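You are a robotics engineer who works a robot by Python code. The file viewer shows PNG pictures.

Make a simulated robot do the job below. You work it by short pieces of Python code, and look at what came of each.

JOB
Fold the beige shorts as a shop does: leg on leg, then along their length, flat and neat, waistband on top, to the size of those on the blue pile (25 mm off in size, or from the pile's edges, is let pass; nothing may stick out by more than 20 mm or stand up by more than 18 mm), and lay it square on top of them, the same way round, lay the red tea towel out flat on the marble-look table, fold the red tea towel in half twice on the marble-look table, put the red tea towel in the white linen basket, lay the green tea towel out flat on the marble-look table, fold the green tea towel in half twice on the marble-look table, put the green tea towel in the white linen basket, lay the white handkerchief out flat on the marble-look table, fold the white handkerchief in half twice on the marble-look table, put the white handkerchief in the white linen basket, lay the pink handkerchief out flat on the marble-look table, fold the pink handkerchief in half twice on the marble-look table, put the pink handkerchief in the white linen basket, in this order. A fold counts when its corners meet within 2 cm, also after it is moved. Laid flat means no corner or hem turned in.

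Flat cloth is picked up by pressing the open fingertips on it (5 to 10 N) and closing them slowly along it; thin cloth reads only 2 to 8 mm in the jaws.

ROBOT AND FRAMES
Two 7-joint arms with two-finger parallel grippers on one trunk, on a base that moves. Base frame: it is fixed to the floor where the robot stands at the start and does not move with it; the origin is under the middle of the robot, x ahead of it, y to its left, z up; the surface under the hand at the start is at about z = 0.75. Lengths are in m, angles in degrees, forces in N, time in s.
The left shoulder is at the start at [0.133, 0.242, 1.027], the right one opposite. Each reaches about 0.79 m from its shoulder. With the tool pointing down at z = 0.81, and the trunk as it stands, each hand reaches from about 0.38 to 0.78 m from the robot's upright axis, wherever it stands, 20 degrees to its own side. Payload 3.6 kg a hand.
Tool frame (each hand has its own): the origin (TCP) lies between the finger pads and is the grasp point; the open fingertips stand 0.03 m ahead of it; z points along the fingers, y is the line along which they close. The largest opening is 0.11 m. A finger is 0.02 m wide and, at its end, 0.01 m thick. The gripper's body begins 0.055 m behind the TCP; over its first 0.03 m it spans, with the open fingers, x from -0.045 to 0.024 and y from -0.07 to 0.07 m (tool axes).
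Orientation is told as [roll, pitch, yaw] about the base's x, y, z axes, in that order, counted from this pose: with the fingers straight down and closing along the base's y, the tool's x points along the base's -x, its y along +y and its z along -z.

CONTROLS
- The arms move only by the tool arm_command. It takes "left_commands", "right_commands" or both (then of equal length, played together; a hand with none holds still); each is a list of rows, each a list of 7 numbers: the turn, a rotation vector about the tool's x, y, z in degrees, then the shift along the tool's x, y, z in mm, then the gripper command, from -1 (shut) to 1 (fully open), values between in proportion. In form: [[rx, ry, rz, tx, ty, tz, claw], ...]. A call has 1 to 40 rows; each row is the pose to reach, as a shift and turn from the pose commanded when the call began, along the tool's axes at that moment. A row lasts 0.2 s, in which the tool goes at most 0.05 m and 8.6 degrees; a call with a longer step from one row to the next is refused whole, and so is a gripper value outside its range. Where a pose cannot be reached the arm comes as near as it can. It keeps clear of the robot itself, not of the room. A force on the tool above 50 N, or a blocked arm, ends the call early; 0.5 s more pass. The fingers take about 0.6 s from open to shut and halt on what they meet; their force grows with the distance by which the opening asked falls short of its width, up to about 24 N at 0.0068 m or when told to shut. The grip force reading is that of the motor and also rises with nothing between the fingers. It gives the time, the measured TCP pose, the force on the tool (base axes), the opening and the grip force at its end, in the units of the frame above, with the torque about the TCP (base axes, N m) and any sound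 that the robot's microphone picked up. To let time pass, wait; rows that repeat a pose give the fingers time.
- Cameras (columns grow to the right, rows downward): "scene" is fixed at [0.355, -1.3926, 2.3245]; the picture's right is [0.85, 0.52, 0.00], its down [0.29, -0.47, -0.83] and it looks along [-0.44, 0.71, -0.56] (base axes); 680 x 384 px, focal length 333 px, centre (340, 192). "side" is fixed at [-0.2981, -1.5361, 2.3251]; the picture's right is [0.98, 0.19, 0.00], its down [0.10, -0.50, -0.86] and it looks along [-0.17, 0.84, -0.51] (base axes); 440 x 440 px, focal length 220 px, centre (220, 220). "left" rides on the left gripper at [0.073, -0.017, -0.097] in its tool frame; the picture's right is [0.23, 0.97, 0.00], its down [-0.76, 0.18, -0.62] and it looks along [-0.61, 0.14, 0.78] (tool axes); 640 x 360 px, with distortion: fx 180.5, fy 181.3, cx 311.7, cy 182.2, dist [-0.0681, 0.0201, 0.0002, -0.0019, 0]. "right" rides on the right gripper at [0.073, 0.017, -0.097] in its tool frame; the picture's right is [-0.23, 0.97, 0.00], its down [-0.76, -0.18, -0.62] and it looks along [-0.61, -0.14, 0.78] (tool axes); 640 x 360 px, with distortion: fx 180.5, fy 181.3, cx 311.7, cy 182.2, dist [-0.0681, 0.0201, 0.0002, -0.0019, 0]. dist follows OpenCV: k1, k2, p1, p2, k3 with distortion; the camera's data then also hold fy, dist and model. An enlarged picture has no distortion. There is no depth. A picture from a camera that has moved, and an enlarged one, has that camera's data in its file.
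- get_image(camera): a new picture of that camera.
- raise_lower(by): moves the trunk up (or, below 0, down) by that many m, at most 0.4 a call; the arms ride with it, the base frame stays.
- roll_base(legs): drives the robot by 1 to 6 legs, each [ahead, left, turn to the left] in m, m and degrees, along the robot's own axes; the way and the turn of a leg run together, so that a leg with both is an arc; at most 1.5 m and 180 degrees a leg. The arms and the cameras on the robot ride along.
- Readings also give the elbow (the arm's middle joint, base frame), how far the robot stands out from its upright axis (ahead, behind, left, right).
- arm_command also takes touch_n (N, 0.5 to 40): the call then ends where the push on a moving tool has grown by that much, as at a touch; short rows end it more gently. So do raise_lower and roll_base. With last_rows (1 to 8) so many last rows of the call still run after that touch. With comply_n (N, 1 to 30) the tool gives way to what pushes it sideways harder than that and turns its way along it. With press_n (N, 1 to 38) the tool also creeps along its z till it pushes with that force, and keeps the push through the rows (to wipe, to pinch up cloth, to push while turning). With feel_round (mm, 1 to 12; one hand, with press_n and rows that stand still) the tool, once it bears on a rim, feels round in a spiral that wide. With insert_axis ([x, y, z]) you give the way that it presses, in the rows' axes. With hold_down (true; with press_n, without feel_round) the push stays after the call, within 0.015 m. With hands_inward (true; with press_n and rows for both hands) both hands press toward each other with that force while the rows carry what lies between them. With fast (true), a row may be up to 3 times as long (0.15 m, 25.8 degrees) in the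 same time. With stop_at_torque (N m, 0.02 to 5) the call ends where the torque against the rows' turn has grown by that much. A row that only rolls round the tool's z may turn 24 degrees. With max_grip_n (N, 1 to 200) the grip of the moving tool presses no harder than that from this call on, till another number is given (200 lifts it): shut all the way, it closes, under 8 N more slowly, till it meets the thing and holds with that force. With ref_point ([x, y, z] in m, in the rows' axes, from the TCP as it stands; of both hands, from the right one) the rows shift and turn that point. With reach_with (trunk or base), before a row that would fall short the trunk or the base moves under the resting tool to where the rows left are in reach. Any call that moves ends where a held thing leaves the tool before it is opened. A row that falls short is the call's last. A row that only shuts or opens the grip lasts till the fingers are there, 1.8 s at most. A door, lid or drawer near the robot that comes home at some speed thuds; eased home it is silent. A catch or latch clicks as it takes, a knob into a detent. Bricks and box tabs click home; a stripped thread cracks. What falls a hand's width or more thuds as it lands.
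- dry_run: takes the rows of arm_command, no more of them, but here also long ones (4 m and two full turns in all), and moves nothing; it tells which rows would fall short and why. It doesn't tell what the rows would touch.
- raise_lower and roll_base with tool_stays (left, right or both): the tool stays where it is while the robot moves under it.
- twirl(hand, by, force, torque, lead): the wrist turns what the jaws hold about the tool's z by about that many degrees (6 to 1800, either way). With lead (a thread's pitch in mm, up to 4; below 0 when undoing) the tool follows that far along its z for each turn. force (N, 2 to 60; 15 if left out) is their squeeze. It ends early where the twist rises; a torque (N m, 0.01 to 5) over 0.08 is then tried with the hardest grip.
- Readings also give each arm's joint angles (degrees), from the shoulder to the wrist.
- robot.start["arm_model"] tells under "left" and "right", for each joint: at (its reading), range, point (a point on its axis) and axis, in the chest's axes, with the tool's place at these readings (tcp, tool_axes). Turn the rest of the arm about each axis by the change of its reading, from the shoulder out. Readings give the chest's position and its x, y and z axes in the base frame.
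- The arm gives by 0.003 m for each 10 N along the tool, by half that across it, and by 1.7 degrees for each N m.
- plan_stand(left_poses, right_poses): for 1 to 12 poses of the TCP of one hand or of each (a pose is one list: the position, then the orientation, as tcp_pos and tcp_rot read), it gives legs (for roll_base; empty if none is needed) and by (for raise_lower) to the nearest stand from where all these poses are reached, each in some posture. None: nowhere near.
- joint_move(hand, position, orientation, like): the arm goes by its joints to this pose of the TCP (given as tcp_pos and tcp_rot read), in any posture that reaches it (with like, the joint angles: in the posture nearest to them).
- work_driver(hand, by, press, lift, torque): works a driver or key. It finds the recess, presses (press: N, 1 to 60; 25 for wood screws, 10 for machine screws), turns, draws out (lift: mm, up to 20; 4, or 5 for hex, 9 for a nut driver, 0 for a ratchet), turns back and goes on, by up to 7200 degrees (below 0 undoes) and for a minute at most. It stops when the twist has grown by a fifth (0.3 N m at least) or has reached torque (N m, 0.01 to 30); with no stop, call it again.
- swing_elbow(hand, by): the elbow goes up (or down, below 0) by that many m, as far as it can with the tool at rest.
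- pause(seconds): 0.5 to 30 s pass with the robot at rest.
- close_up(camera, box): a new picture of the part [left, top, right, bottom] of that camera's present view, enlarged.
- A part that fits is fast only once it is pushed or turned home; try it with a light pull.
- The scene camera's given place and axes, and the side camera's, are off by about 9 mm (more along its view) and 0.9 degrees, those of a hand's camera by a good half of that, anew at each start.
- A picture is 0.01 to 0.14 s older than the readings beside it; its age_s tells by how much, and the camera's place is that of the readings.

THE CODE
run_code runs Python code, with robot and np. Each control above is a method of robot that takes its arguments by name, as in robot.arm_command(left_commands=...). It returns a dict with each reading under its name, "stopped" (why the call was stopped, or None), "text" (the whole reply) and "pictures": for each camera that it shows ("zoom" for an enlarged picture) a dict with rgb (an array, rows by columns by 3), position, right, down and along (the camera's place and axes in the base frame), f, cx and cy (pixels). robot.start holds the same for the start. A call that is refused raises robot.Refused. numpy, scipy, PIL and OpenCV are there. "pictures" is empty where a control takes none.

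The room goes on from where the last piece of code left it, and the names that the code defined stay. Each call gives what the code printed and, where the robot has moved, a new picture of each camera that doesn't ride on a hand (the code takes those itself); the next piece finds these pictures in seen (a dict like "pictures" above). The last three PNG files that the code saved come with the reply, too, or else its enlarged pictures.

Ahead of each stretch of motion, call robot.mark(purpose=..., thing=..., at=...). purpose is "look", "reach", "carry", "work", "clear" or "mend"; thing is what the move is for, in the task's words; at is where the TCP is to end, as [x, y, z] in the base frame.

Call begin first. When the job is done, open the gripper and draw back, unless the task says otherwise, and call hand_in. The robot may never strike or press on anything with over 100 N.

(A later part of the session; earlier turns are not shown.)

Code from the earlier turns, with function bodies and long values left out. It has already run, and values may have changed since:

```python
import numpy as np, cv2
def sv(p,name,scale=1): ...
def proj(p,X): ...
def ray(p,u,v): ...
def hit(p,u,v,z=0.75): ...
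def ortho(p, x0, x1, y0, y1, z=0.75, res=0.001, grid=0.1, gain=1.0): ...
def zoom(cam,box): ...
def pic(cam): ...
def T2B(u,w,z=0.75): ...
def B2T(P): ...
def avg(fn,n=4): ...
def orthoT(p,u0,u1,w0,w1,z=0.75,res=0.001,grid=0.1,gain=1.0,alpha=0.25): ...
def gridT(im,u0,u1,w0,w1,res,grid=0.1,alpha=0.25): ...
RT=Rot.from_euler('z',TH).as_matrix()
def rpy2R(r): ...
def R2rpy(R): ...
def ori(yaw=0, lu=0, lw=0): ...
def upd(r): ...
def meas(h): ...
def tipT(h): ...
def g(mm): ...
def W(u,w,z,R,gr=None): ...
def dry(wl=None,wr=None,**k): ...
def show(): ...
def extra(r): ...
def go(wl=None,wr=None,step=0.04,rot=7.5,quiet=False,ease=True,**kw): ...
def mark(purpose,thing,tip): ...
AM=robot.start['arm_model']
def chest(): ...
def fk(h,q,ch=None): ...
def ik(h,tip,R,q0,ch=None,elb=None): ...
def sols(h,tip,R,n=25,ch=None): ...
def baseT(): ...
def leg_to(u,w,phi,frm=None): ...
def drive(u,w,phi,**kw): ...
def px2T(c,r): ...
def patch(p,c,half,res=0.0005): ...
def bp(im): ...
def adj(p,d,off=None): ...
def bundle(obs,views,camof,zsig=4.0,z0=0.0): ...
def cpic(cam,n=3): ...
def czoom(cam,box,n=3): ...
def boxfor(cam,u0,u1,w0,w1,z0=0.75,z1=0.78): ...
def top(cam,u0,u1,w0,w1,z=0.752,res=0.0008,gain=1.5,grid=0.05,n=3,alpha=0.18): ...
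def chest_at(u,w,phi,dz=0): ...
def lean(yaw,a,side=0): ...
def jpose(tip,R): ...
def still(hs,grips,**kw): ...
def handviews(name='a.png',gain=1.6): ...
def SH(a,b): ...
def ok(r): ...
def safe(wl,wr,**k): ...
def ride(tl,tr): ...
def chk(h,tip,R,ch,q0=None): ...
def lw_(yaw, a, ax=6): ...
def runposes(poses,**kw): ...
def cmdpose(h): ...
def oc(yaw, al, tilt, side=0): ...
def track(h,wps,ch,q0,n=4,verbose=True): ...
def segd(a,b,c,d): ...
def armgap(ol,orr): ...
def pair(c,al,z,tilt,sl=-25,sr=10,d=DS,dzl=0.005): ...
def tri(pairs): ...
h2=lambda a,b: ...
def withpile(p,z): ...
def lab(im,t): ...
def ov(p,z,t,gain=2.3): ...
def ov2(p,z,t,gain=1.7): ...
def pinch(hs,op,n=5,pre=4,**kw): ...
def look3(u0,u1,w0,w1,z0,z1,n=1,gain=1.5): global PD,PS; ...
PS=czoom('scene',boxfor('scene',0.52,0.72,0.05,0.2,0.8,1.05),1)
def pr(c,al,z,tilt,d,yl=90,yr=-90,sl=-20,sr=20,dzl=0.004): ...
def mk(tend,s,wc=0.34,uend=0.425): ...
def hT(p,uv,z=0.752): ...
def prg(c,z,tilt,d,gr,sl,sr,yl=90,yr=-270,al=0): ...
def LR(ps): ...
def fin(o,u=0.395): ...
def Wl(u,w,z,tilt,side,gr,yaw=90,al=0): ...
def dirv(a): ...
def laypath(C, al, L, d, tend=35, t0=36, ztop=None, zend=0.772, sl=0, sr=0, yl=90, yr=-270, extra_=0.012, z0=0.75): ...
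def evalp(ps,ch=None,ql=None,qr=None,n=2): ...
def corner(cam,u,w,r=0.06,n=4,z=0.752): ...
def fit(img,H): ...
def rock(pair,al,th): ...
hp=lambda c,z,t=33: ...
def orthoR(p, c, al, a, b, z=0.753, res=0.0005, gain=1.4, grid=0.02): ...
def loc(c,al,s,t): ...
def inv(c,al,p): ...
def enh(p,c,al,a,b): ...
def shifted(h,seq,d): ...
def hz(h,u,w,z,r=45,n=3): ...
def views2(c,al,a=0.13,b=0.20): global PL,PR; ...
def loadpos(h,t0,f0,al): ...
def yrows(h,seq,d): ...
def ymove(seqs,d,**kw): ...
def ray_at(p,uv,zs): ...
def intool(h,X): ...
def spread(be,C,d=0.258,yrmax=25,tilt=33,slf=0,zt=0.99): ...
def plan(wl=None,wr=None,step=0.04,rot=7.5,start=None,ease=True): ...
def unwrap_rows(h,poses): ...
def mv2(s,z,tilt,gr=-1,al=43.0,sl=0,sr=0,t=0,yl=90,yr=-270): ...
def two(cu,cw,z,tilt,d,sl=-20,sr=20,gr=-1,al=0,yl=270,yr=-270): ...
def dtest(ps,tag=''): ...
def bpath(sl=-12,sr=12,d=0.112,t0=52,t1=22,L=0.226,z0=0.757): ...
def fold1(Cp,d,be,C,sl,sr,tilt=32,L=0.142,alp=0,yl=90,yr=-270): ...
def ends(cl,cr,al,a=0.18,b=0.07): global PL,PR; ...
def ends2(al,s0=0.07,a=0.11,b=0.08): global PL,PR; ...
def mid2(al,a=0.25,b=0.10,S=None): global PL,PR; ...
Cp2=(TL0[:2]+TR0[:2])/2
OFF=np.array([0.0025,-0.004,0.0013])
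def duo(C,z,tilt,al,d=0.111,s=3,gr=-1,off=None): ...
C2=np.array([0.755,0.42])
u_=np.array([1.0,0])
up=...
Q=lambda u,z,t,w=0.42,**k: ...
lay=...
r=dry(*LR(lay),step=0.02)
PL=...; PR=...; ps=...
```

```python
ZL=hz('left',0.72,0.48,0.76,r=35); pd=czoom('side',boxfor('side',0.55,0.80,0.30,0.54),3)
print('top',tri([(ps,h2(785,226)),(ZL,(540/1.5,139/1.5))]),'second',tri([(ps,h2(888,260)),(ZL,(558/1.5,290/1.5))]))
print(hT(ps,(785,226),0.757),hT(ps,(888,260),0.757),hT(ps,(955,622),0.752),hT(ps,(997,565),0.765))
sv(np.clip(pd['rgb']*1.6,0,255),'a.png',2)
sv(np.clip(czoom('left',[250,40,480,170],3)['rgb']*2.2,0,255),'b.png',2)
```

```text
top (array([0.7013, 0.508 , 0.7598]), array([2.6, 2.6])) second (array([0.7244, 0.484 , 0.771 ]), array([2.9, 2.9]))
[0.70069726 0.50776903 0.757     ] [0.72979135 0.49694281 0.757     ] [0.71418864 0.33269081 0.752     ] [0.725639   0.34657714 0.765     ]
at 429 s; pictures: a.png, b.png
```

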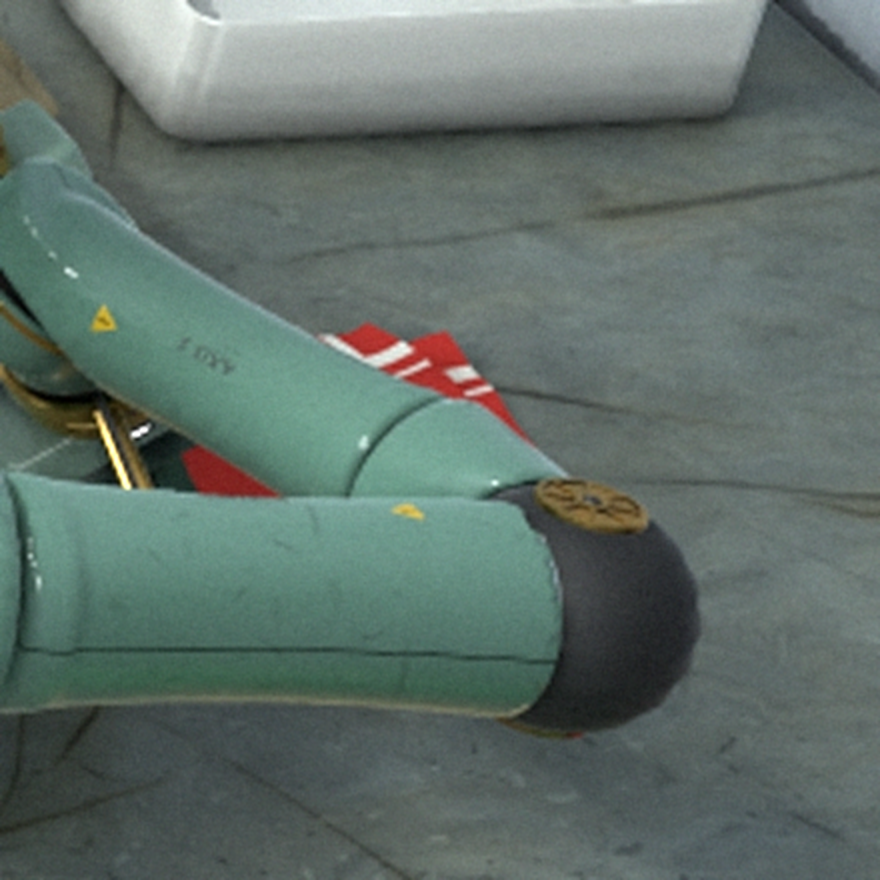

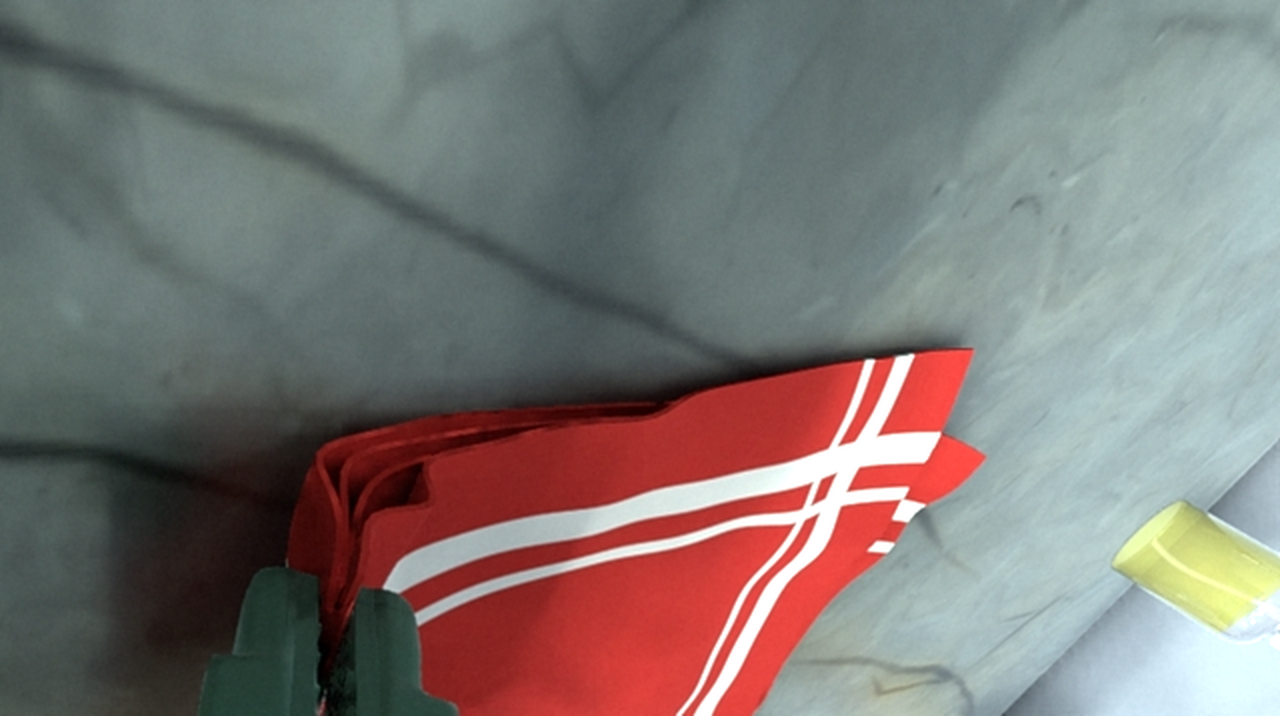

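```python
print('stripes',hT(ps,(815,270),0.757),hT(ps,(905,320),0.756),hT(ps,(840,295),0.757),hT(ps,(918,349),0.756))
wq=0.345
up=[Q(0.53,0.85,22,w=0.415),Q(0.52,0.95,5,w=0.39),Q(0.45,0.99,-22,w=0.36),Q(0.365,0.982,-44,w=wq)]
lay=[Q(0.378,0.966,-46,w=wq),Q(0.425,0.958,-46,w=wq),Q(0.475,0.936,-43,w=wq),Q(0.53,0.887,-36,w=wq),Q(0.58,0.822,-27,w=wq),Q(0.61,0.784,-22,w=wq),Q(0.625,0.772,-20,w=wq)]
dtest(up+lay); print(evalp(up+lay,n=1))
print(AM['left']['range'])
```

```text
stripes [0.70549268 0.48719892 0.757     ] [0.72901042 0.46894028 0.756     ] [0.7107001  0.47615295 0.757     ] [0.72987291 0.45532318 0.756     ]
 21 every row is in reach
 l e0.000/0 marg [48, 25, 51, 19, 26, 21, 34] minelbz 1.01 r e0.000/0 marg [50, 23, 53, 33, 22, 23, 20] minelbz 1.00 gap 0.131
[[-66.0, 170.0], [-23.0, 147.0], [-147.0, 147.0], [2.0, 144.0], [-164.0, 164.0], [-164.0, 164.0], [-172.0, 172.0]]
at 429 s; pictures: scene, side
```

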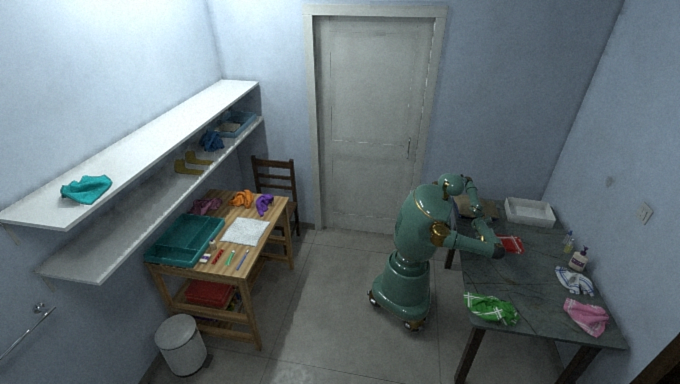

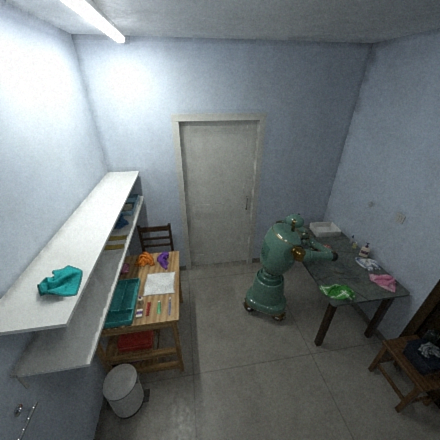

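```python
mark('mend','red tea towel',(0.625,wq,0.772))
go(*LR(up),step=0.028)
robot.pause(seconds=1.0)
look3(0.28,0.50,0.24,0.46,0.75,0.99,n=2)
ZL=hz('left',0.36,0.41,0.83,r=65); ZR=hz('right',0.36,0.28,0.83,r=65)
sv(np.clip(np.vstack([ZL['rgb'],ZR['rgb']])*1.6,0,255),'c.png',1.5)
```

```text
>> left joints allow a turn about the tool's z of: [300.0, -40.0] | right joints allow a turn about the tool's z of: [30.0, -310.0]
left tip [0.3669 0.3958 0.9868] rot [-44.4, -5.5, -64.2] F [0.3, -1.3, -1.5] w 0.0036 gf 23.7 elb [0.427 0.685 1.051] q [111.3, 25.2, -72.2, 100.4, -85.2, 131.3, 136.0]
right tip [0.3618 0.2936 0.9812] rot [44.3, -5.6, 104.4] F [-0.1, 0.3, -1.1] w 0.0041 gf 24.0 elb [0.432 0.003 1.04 ] q [108.9, 21.8, -70.0, 100.2, -87.0, 130.4, 139.0]
t 432.7 base [0.    0.333] 0.1 chest [0.115 0.336 1.033] stopped None
at 435 s; pictures: scene, side, a.png, b.png, c.png
```

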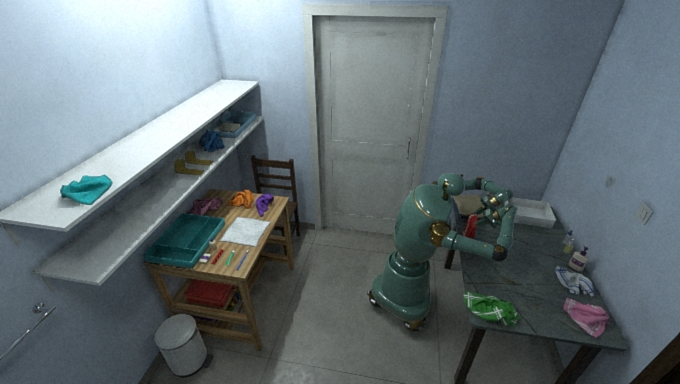

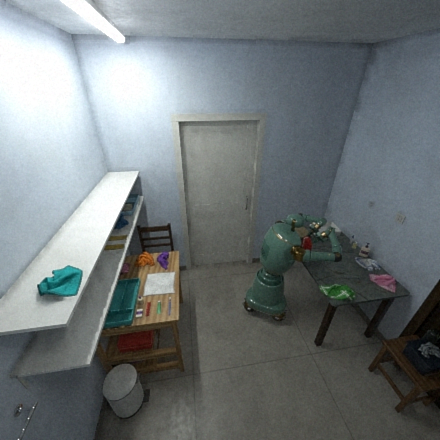

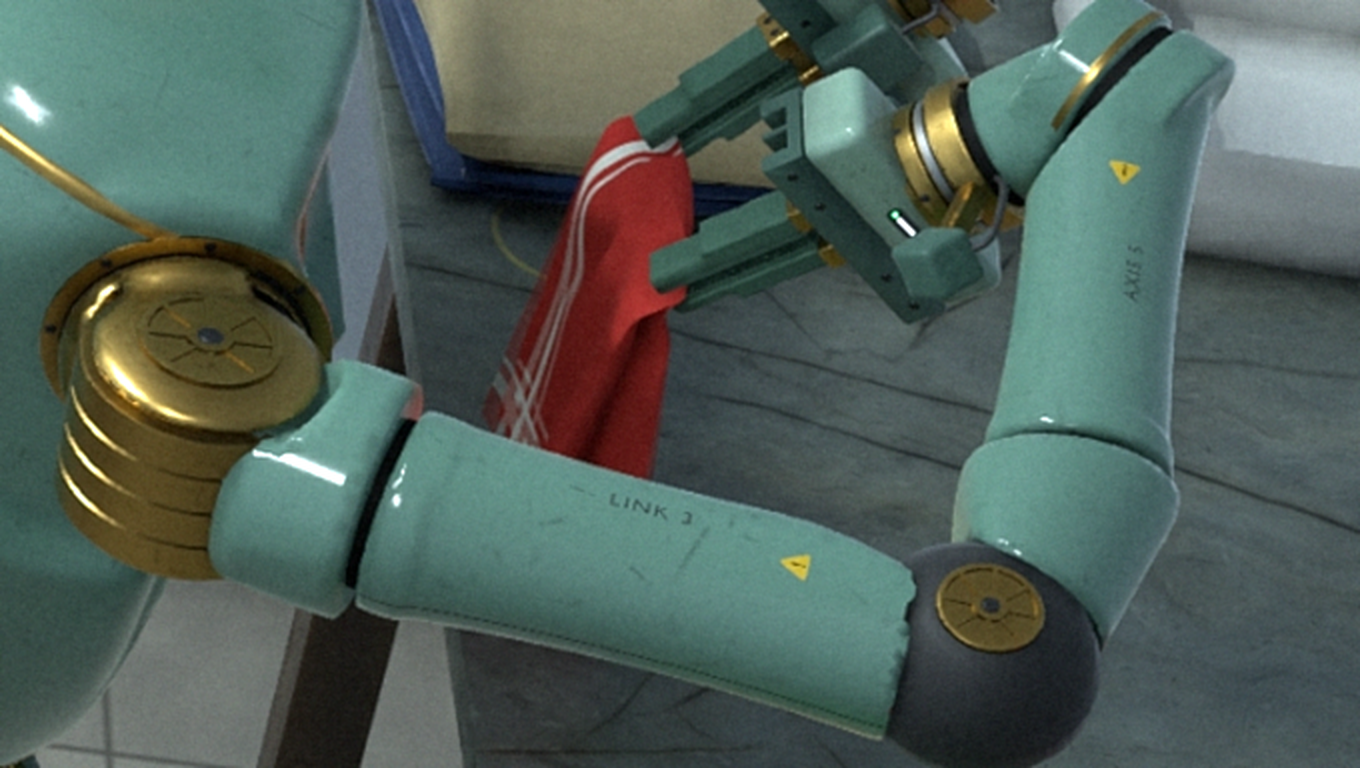

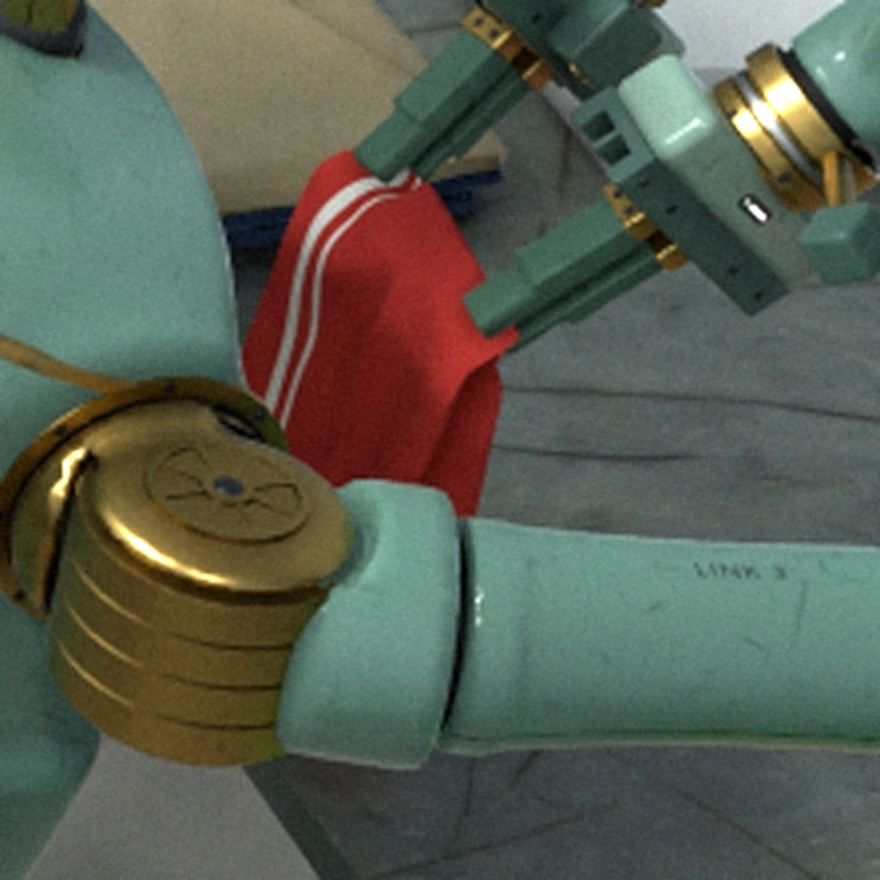

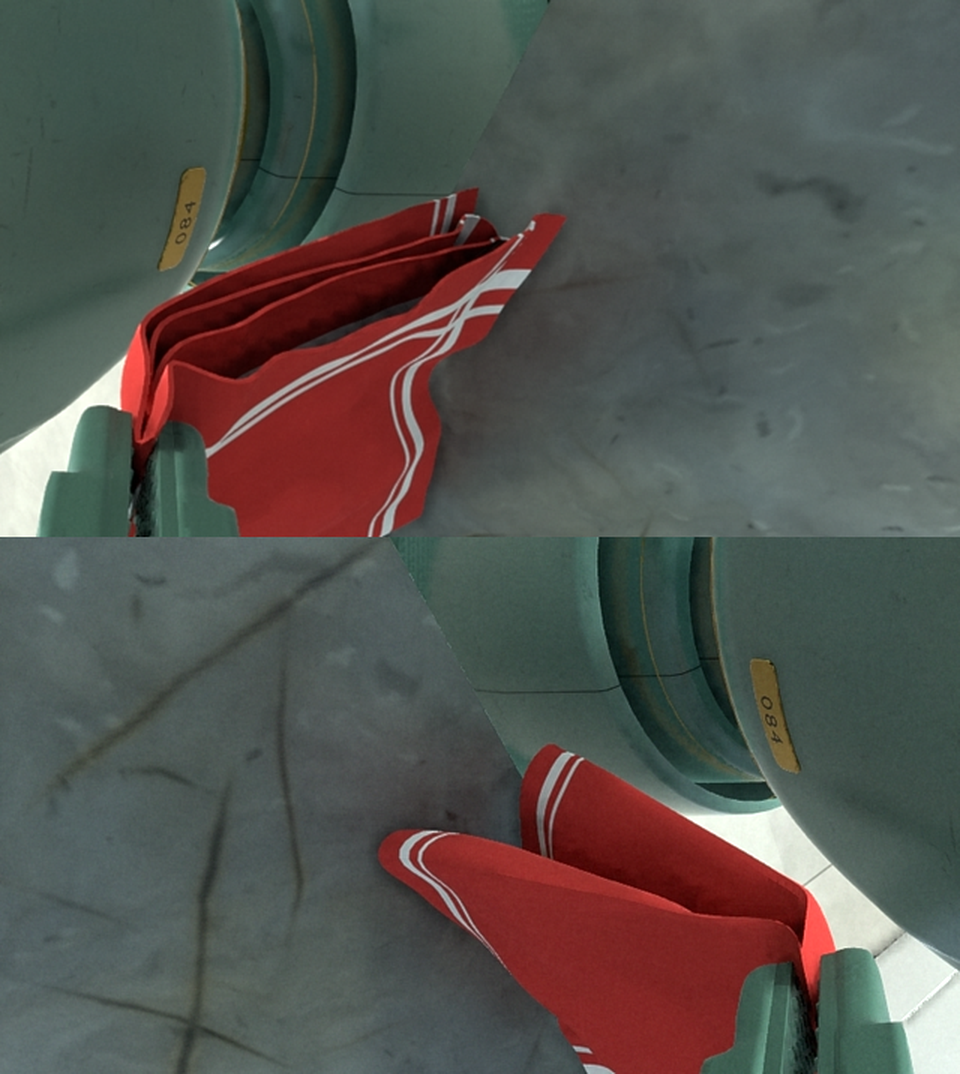

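```python
for nm,p_,uv in [('far tube',ZR,(380,855-537)),('near tube',ZR,(545,745-537)),('c outer near',ZL,(478,188)),('c outer far',ZL,(567,214)),('hem mid far',ZL,(440,372))]:
    print(nm,[np.round(B2T(hit(p_,uv[0]/1.5,uv[1]/1.5,z)),3).tolist() for z in (0.765,0.78)])
ZL2=hz('left',0.36,0.41,0.83,r=65); ZR2=hz('right',0.36,0.28,0.83,r=65)
sv(np.clip(np.vstack([ZL2['rgb'],ZR2['rgb']])*1.6,0,255),'c.png',1.5)
```

```text
far tube [[0.386, 0.293, 0.765], [0.388, 0.288, 0.78]]
near tube [[0.308, 0.286, 0.765], [0.314, 0.282, 0.78]]
c outer near [[0.326, 0.421, 0.765], [0.331, 0.424, 0.78]]
c outer far [[0.361, 0.427, 0.765], [0.365, 0.43, 0.78]]
hem mid far [[0.352, 0.353, 0.765], [0.356, 0.359, 0.78]]
at 435 s; pictures: c.png
```

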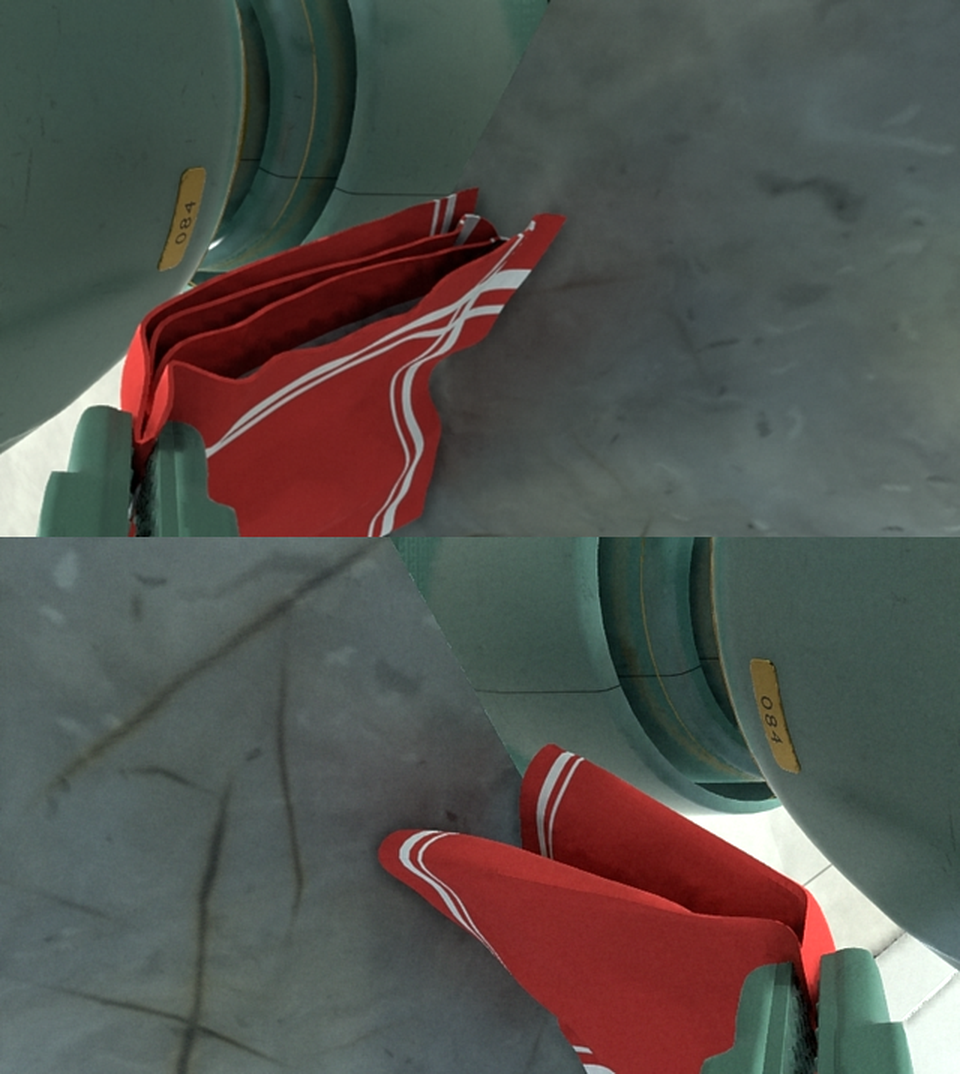

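```python
lay=[Q(0.385,0.977,-46,w=wq),Q(0.402,0.965,-46,w=wq),Q(0.445,0.958,-46,w=wq),Q(0.495,0.936,-42,w=wq),Q(0.55,0.887,-34,w=wq),Q(0.60,0.822,-24,w=wq),Q(0.63,0.784,-18,w=wq),Q(0.646,0.770,-16,w=wq)]
r=dry(*LR(lay),step=0.02)
if ok(r):
    go(*LR(lay),step=0.02)
    PL=cpic('left',3); PR=cpic('right',3); cc=np.array([0.535,wq])
    sv(np.hstack([orthoR(PL,cc,0,0.15,0.11,z=0.759,res=0.0004),orthoR(PR,cc,0,0.15,0.11,z=0.753,res=0.0004)]),'a.png',1.2)
    ZL=hz('left',0.45,0.41,0.76,r=35); ZR=hz('right',0.45,0.29,0.755,r=35)
    sv(np.clip(np.vstack([ZL['rgb'],ZR['rgb']])*1.6,0,255),'b.png',1.5)
    ps=czoom('scene',boxfor('scene',0.38,0.70,0.23,0.47),3); sv(np.clip(ps['rgb']*1.6,0,255),'c.png',2)
```

```text
dry 20 rows: every row is in reach
  >> left joints allow a turn about the tool's z of: [250.0, -90.0] | right joints allow a turn about the tool's z of: [90.0, -250.0]
left tip [0.6498 0.3955 0.7752] rot [-15.9, -7.8, -67.8] F [-0.5, -0.5, -0.5] w 0.0036 gf 23.7 elb [0.445 0.544 1.011] q [106.2, -0.7, -97.4, 29.1, -108.0, 115.1, 82.5]
right tip [0.6439 0.2946 0.7677] rot [16.4, -7.7, 108.1] F [0.1, 0.2, -0.9] w 0.0039 gf 24.3 elb [0.441 0.147 1.006] q [105.1, -4.5, -97.3, 25.4, -108.6, 115.4, 82.0]
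t 439.1 base [0.    0.333] 0.1 chest [0.115 0.336 1.033] stopped None
at 439 s; pictures: scene, side, a.png, b.png, c.png
```

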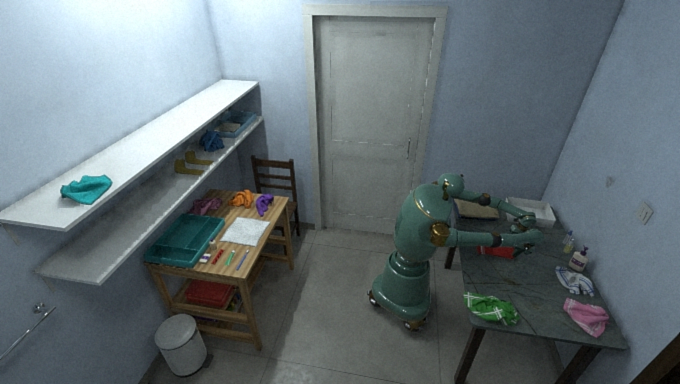

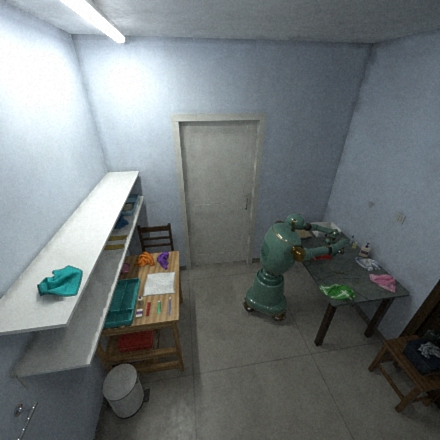

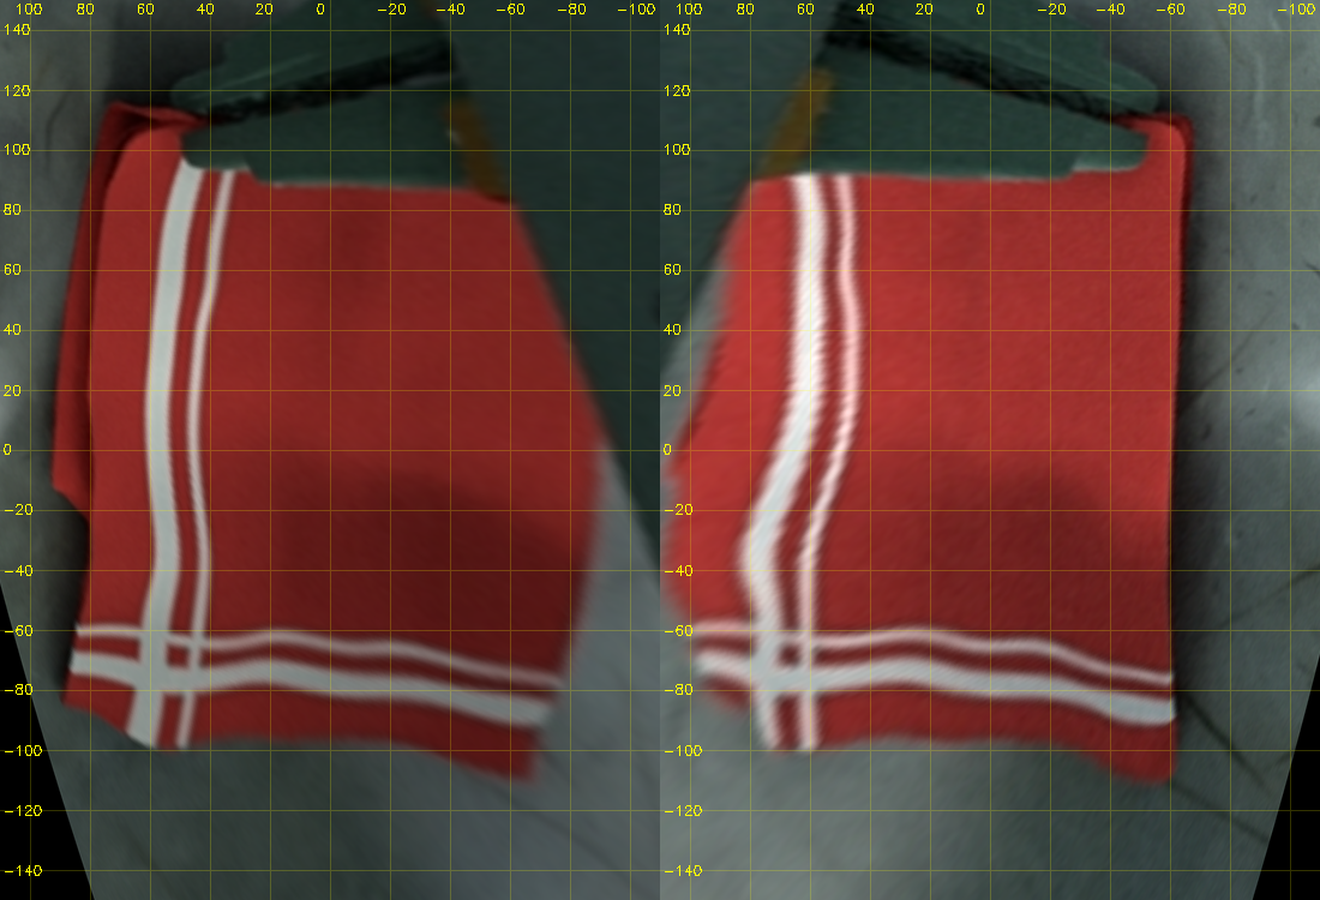

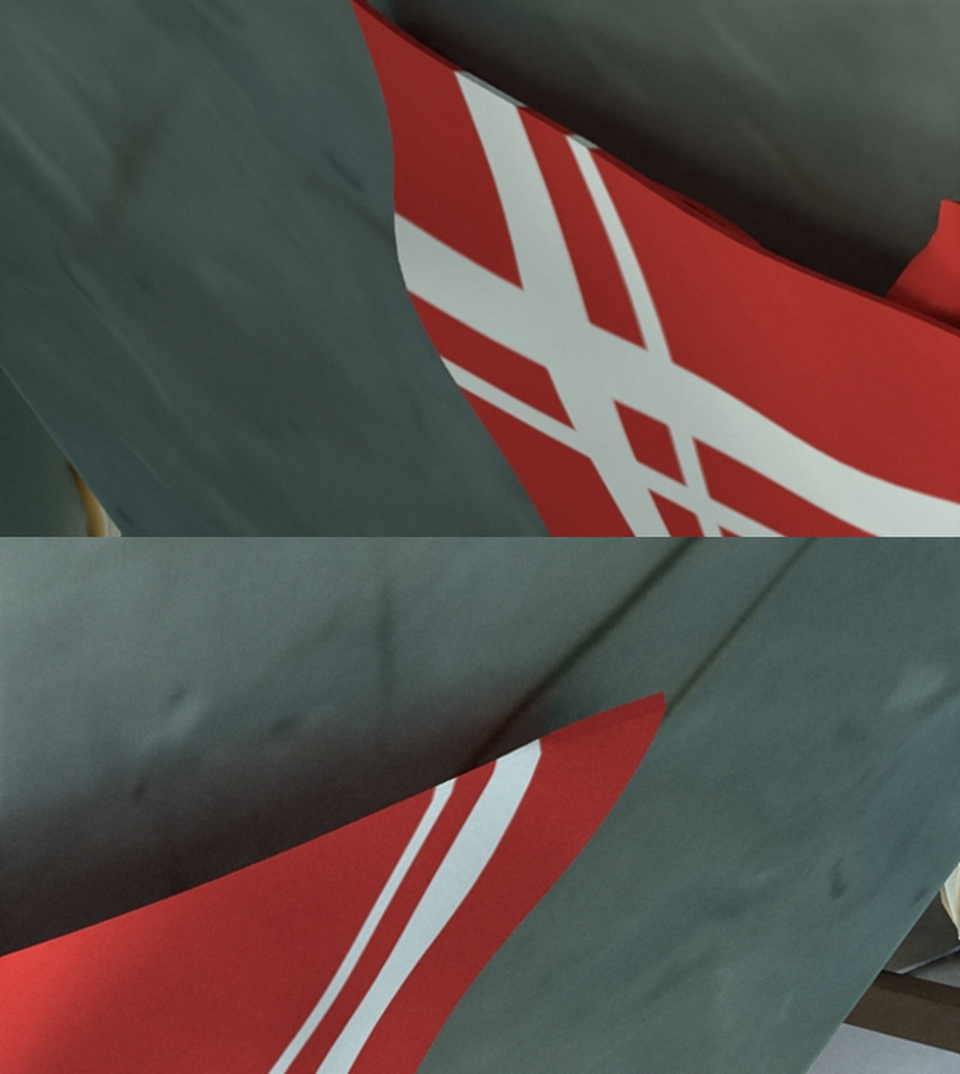

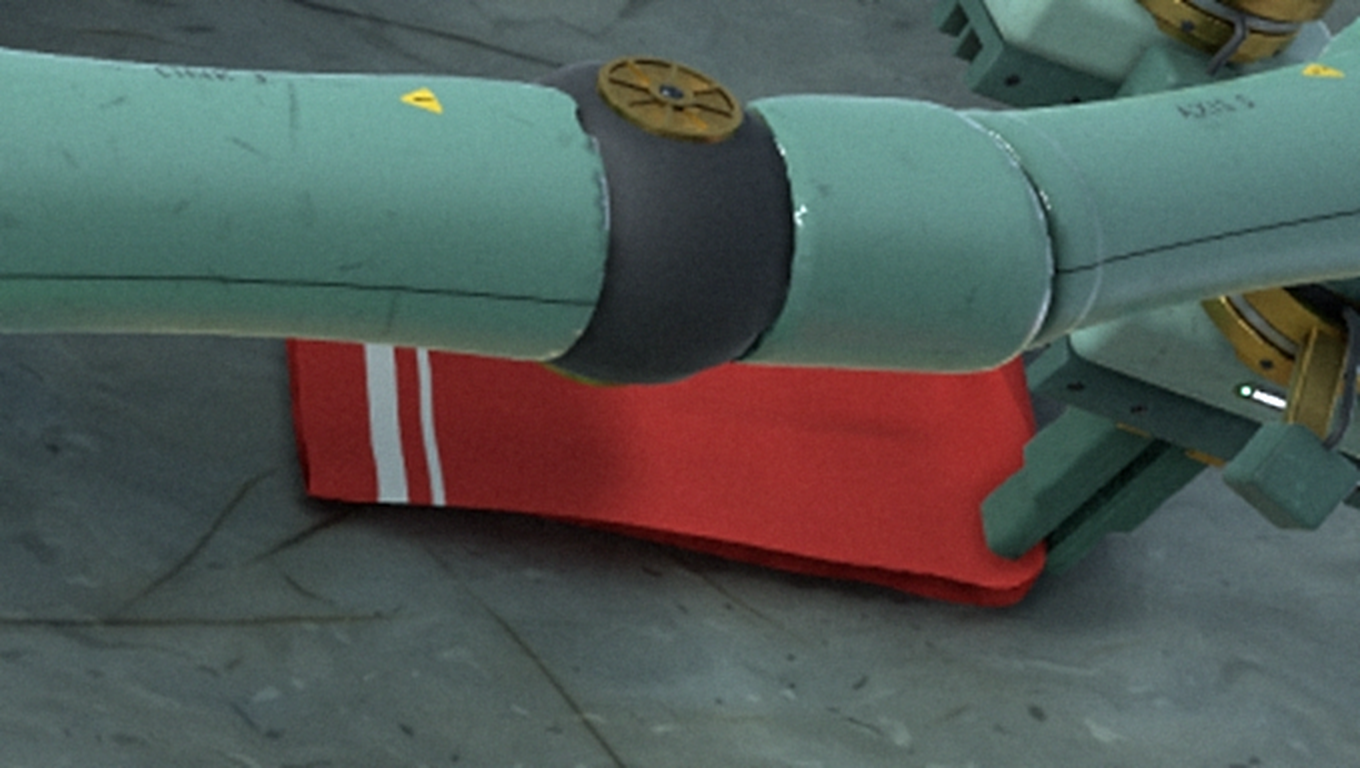

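```python
ZL=czoom('left',[110,10,350,145],3); sv(np.clip(ZL['rgb']*2.2,0,255),'a.png',2)
ZL2=hz('left',0.50,0.43,0.76,r=22); sv(np.clip(ZL2['rgb']*3,0,255),'b.png',2)
pd=czoom('side',boxfor('side',0.38,0.70,0.23,0.47),3); sv(np.clip(pd['rgb']*1.6,0,255),'c.png',2)
```

```text
at 439 s; pictures: a.png, b.png, c.png
```

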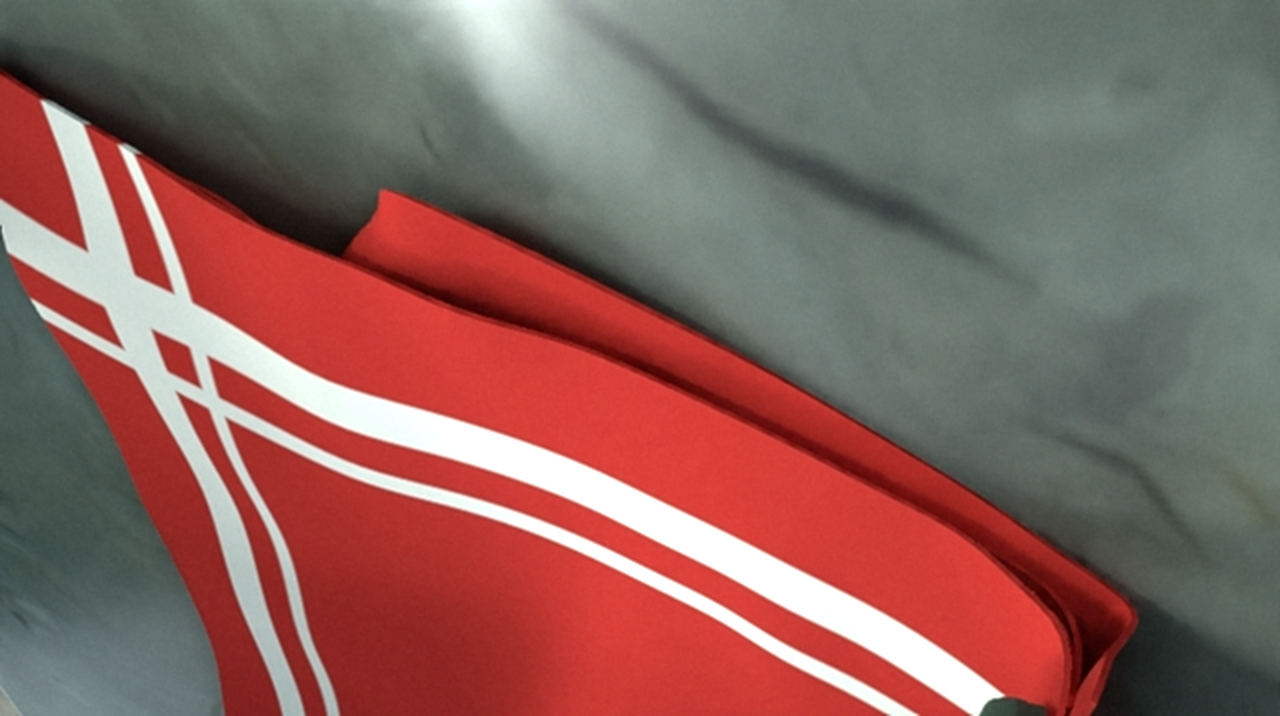

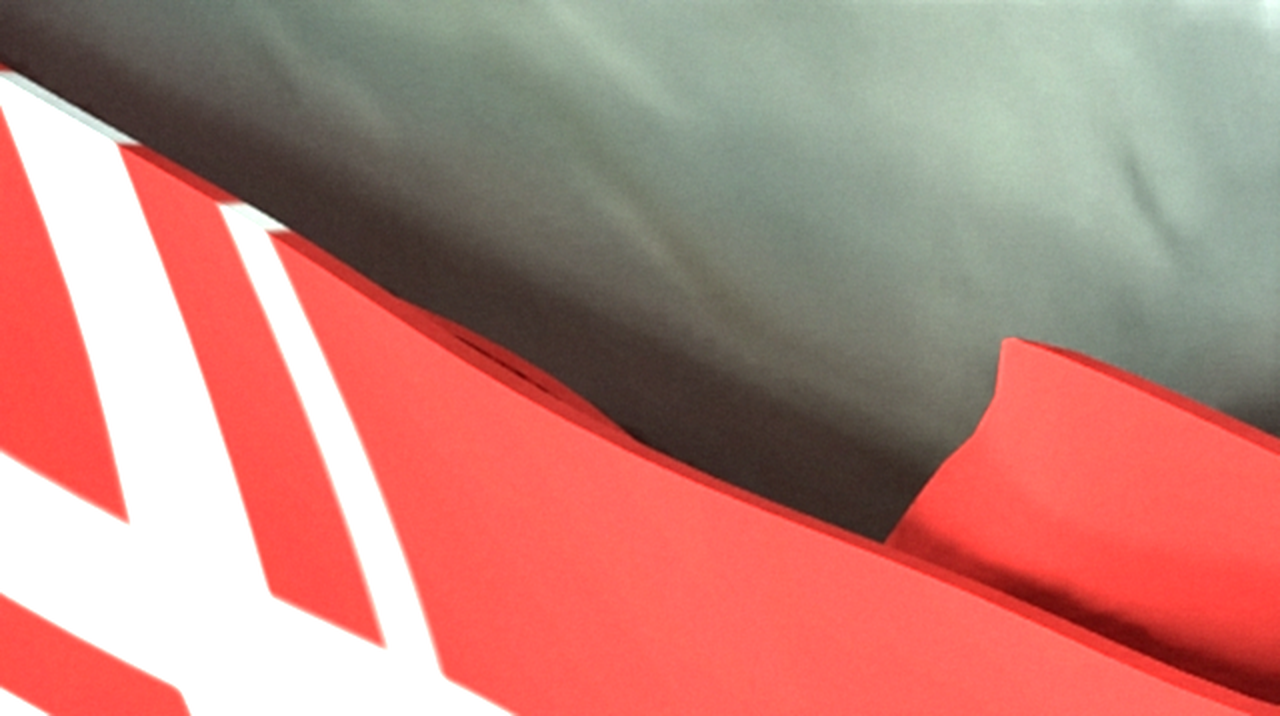

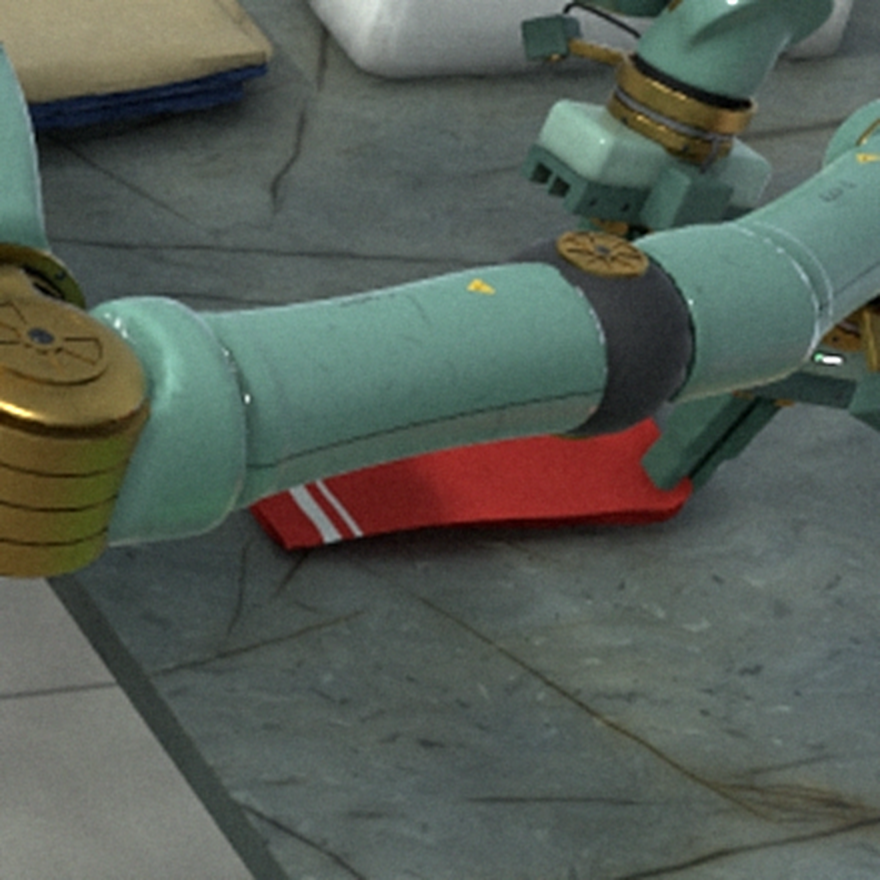

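```python
up=[Q(0.60,0.86,-20,w=wq),Q(0.52,0.96,-30,w=wq),Q(0.42,0.995,-40,w=wq),Q(0.30,0.995,-48,w=wq),Q(0.272,0.965,-50,w=wq),Q(0.272,0.90,-50,w=wq)]
lay=[Q(0.32,0.86,-50,w=wq),Q(0.39,0.83,-46,w=wq),Q(0.48,0.80,-36,w=wq),Q(0.57,0.78,-24,w=wq),Q(0.635,0.770,-17,w=wq)]
dtest(up+lay); print(evalp(up+lay,n=1))
p=czoom('scene',boxfor('scene',0.0,0.45,0.2,0.5,0.6,1.1),2); 
im=np.clip(p['rgb']*1.5,0,255).astype(np.uint8).copy()
for u in (0.15,0.20,0.25,0.30):
    for z in (0.7,0.8,0.9,1.0):
        x,y=proj(p,T2B(u,wq,z)); cv2.circle(im,(int(x),int(y)),2,(255,255,0),-1)
sv(im,'a.png',2)
```

```text
25 every row is in reach
 l e0.000/0 marg [46, 25, 43, 22, 58, 26, 16] minelbz 1.00 r e0.000/0 marg [47, 22, 40, 23, 57, 27, 14] minelbz 1.00 gap 0.131
at 439 s; pictures: scene, side, a.png
```

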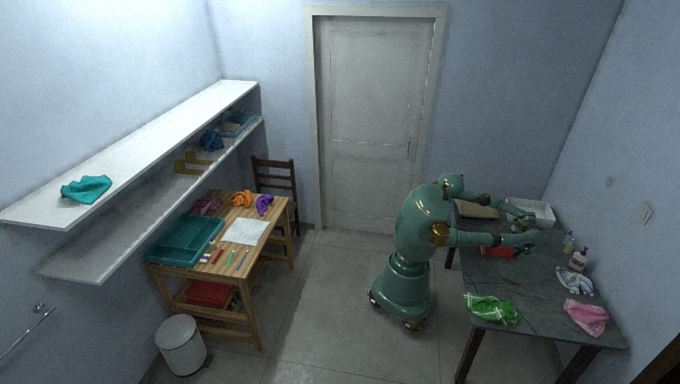

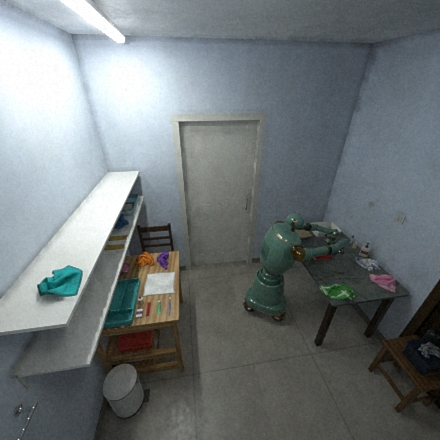

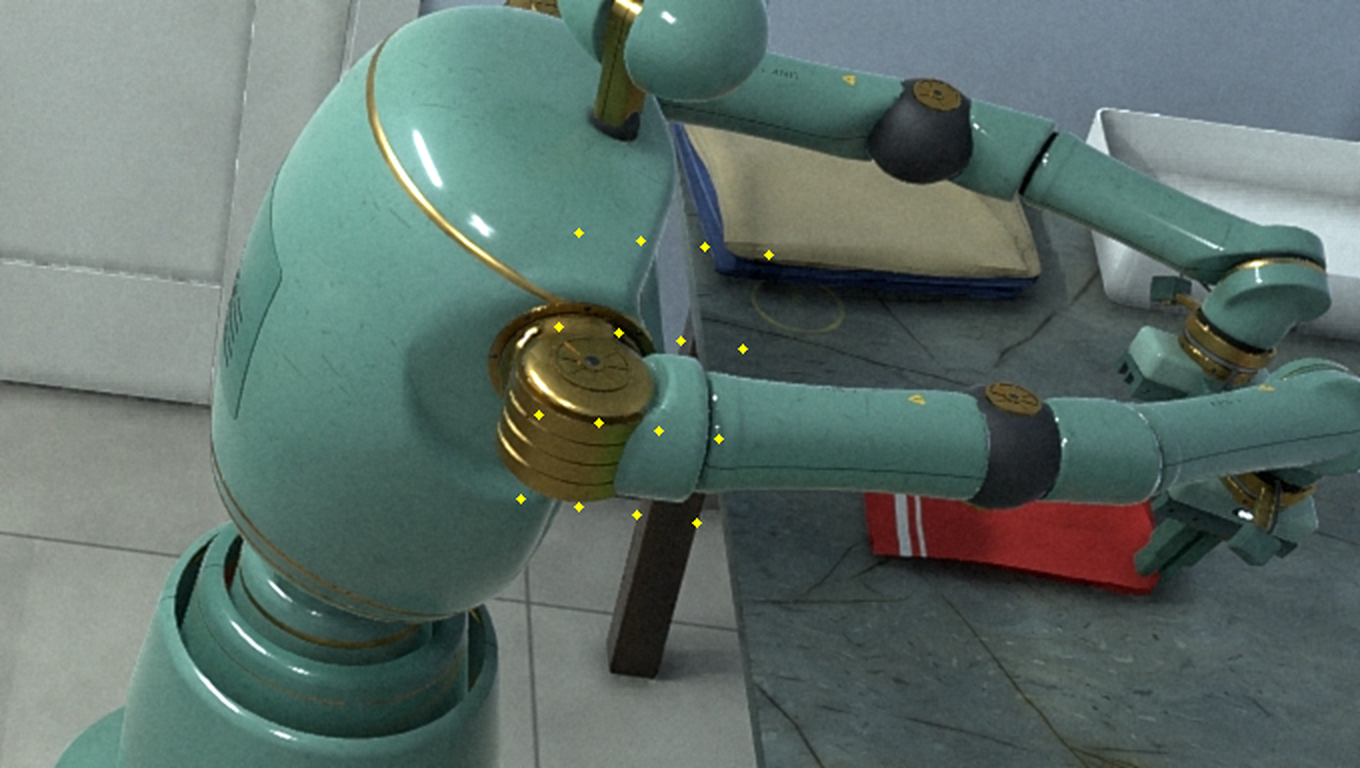

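```python
up=[Q(0.60,0.86,-20,w=wq),Q(0.52,0.96,-28,w=wq),Q(0.42,0.995,-36,w=wq),Q(0.305,0.995,-42,w=wq),Q(0.277,0.965,-44,w=wq),Q(0.277,0.895,-44,w=wq)]
mark('mend','red tea towel',(0.635,wq,0.77))
go(*LR(up),step=0.026)
PLt=cpic('left',1); PRt=cpic('right',1)
sv(np.clip(np.vstack([PLt['rgb'],PRt['rgb']])*1.5,0,255),'c.png',1.5)
ZL=hz('left',0.29,0.41,0.77,r=60); ZR=hz('right',0.29,0.28,0.77,r=60)
sv(np.clip(np.vstack([ZL['rgb'],ZR['rgb']])*1.8,0,255),'b.png',1.5)
```

```text
>> left joints allow a turn about the tool's z of: [320.0, -70.0] | right joints allow a turn about the tool's z of: [10.0, -330.0]
left tip [0.2794 0.3968 0.9012] rot [-44.3, -5.9, -64.6] F [0.0, -1.5, -1.4] w 0.0036 gf 24.1 elb [0.416 0.705 0.979] q [97.1, 29.2, -71.5, 124.1, -84.9, 111.9, 156.7]
right tip [0.2739 0.2943 0.8923] rot [44.0, -5.6, 104.2] F [-0.1, 0.3, -1.3] w 0.0039 gf 23.8 elb [ 0.42  -0.011  0.96 ] q [93.6, 24.7, -70.0, 123.2, -89.1, 112.3, 160.2]
t 444.1 base [0.    0.333] 0.1 chest [0.115 0.336 1.032] stopped None
at 447 s; pictures: scene, side, c.png, b.png
```

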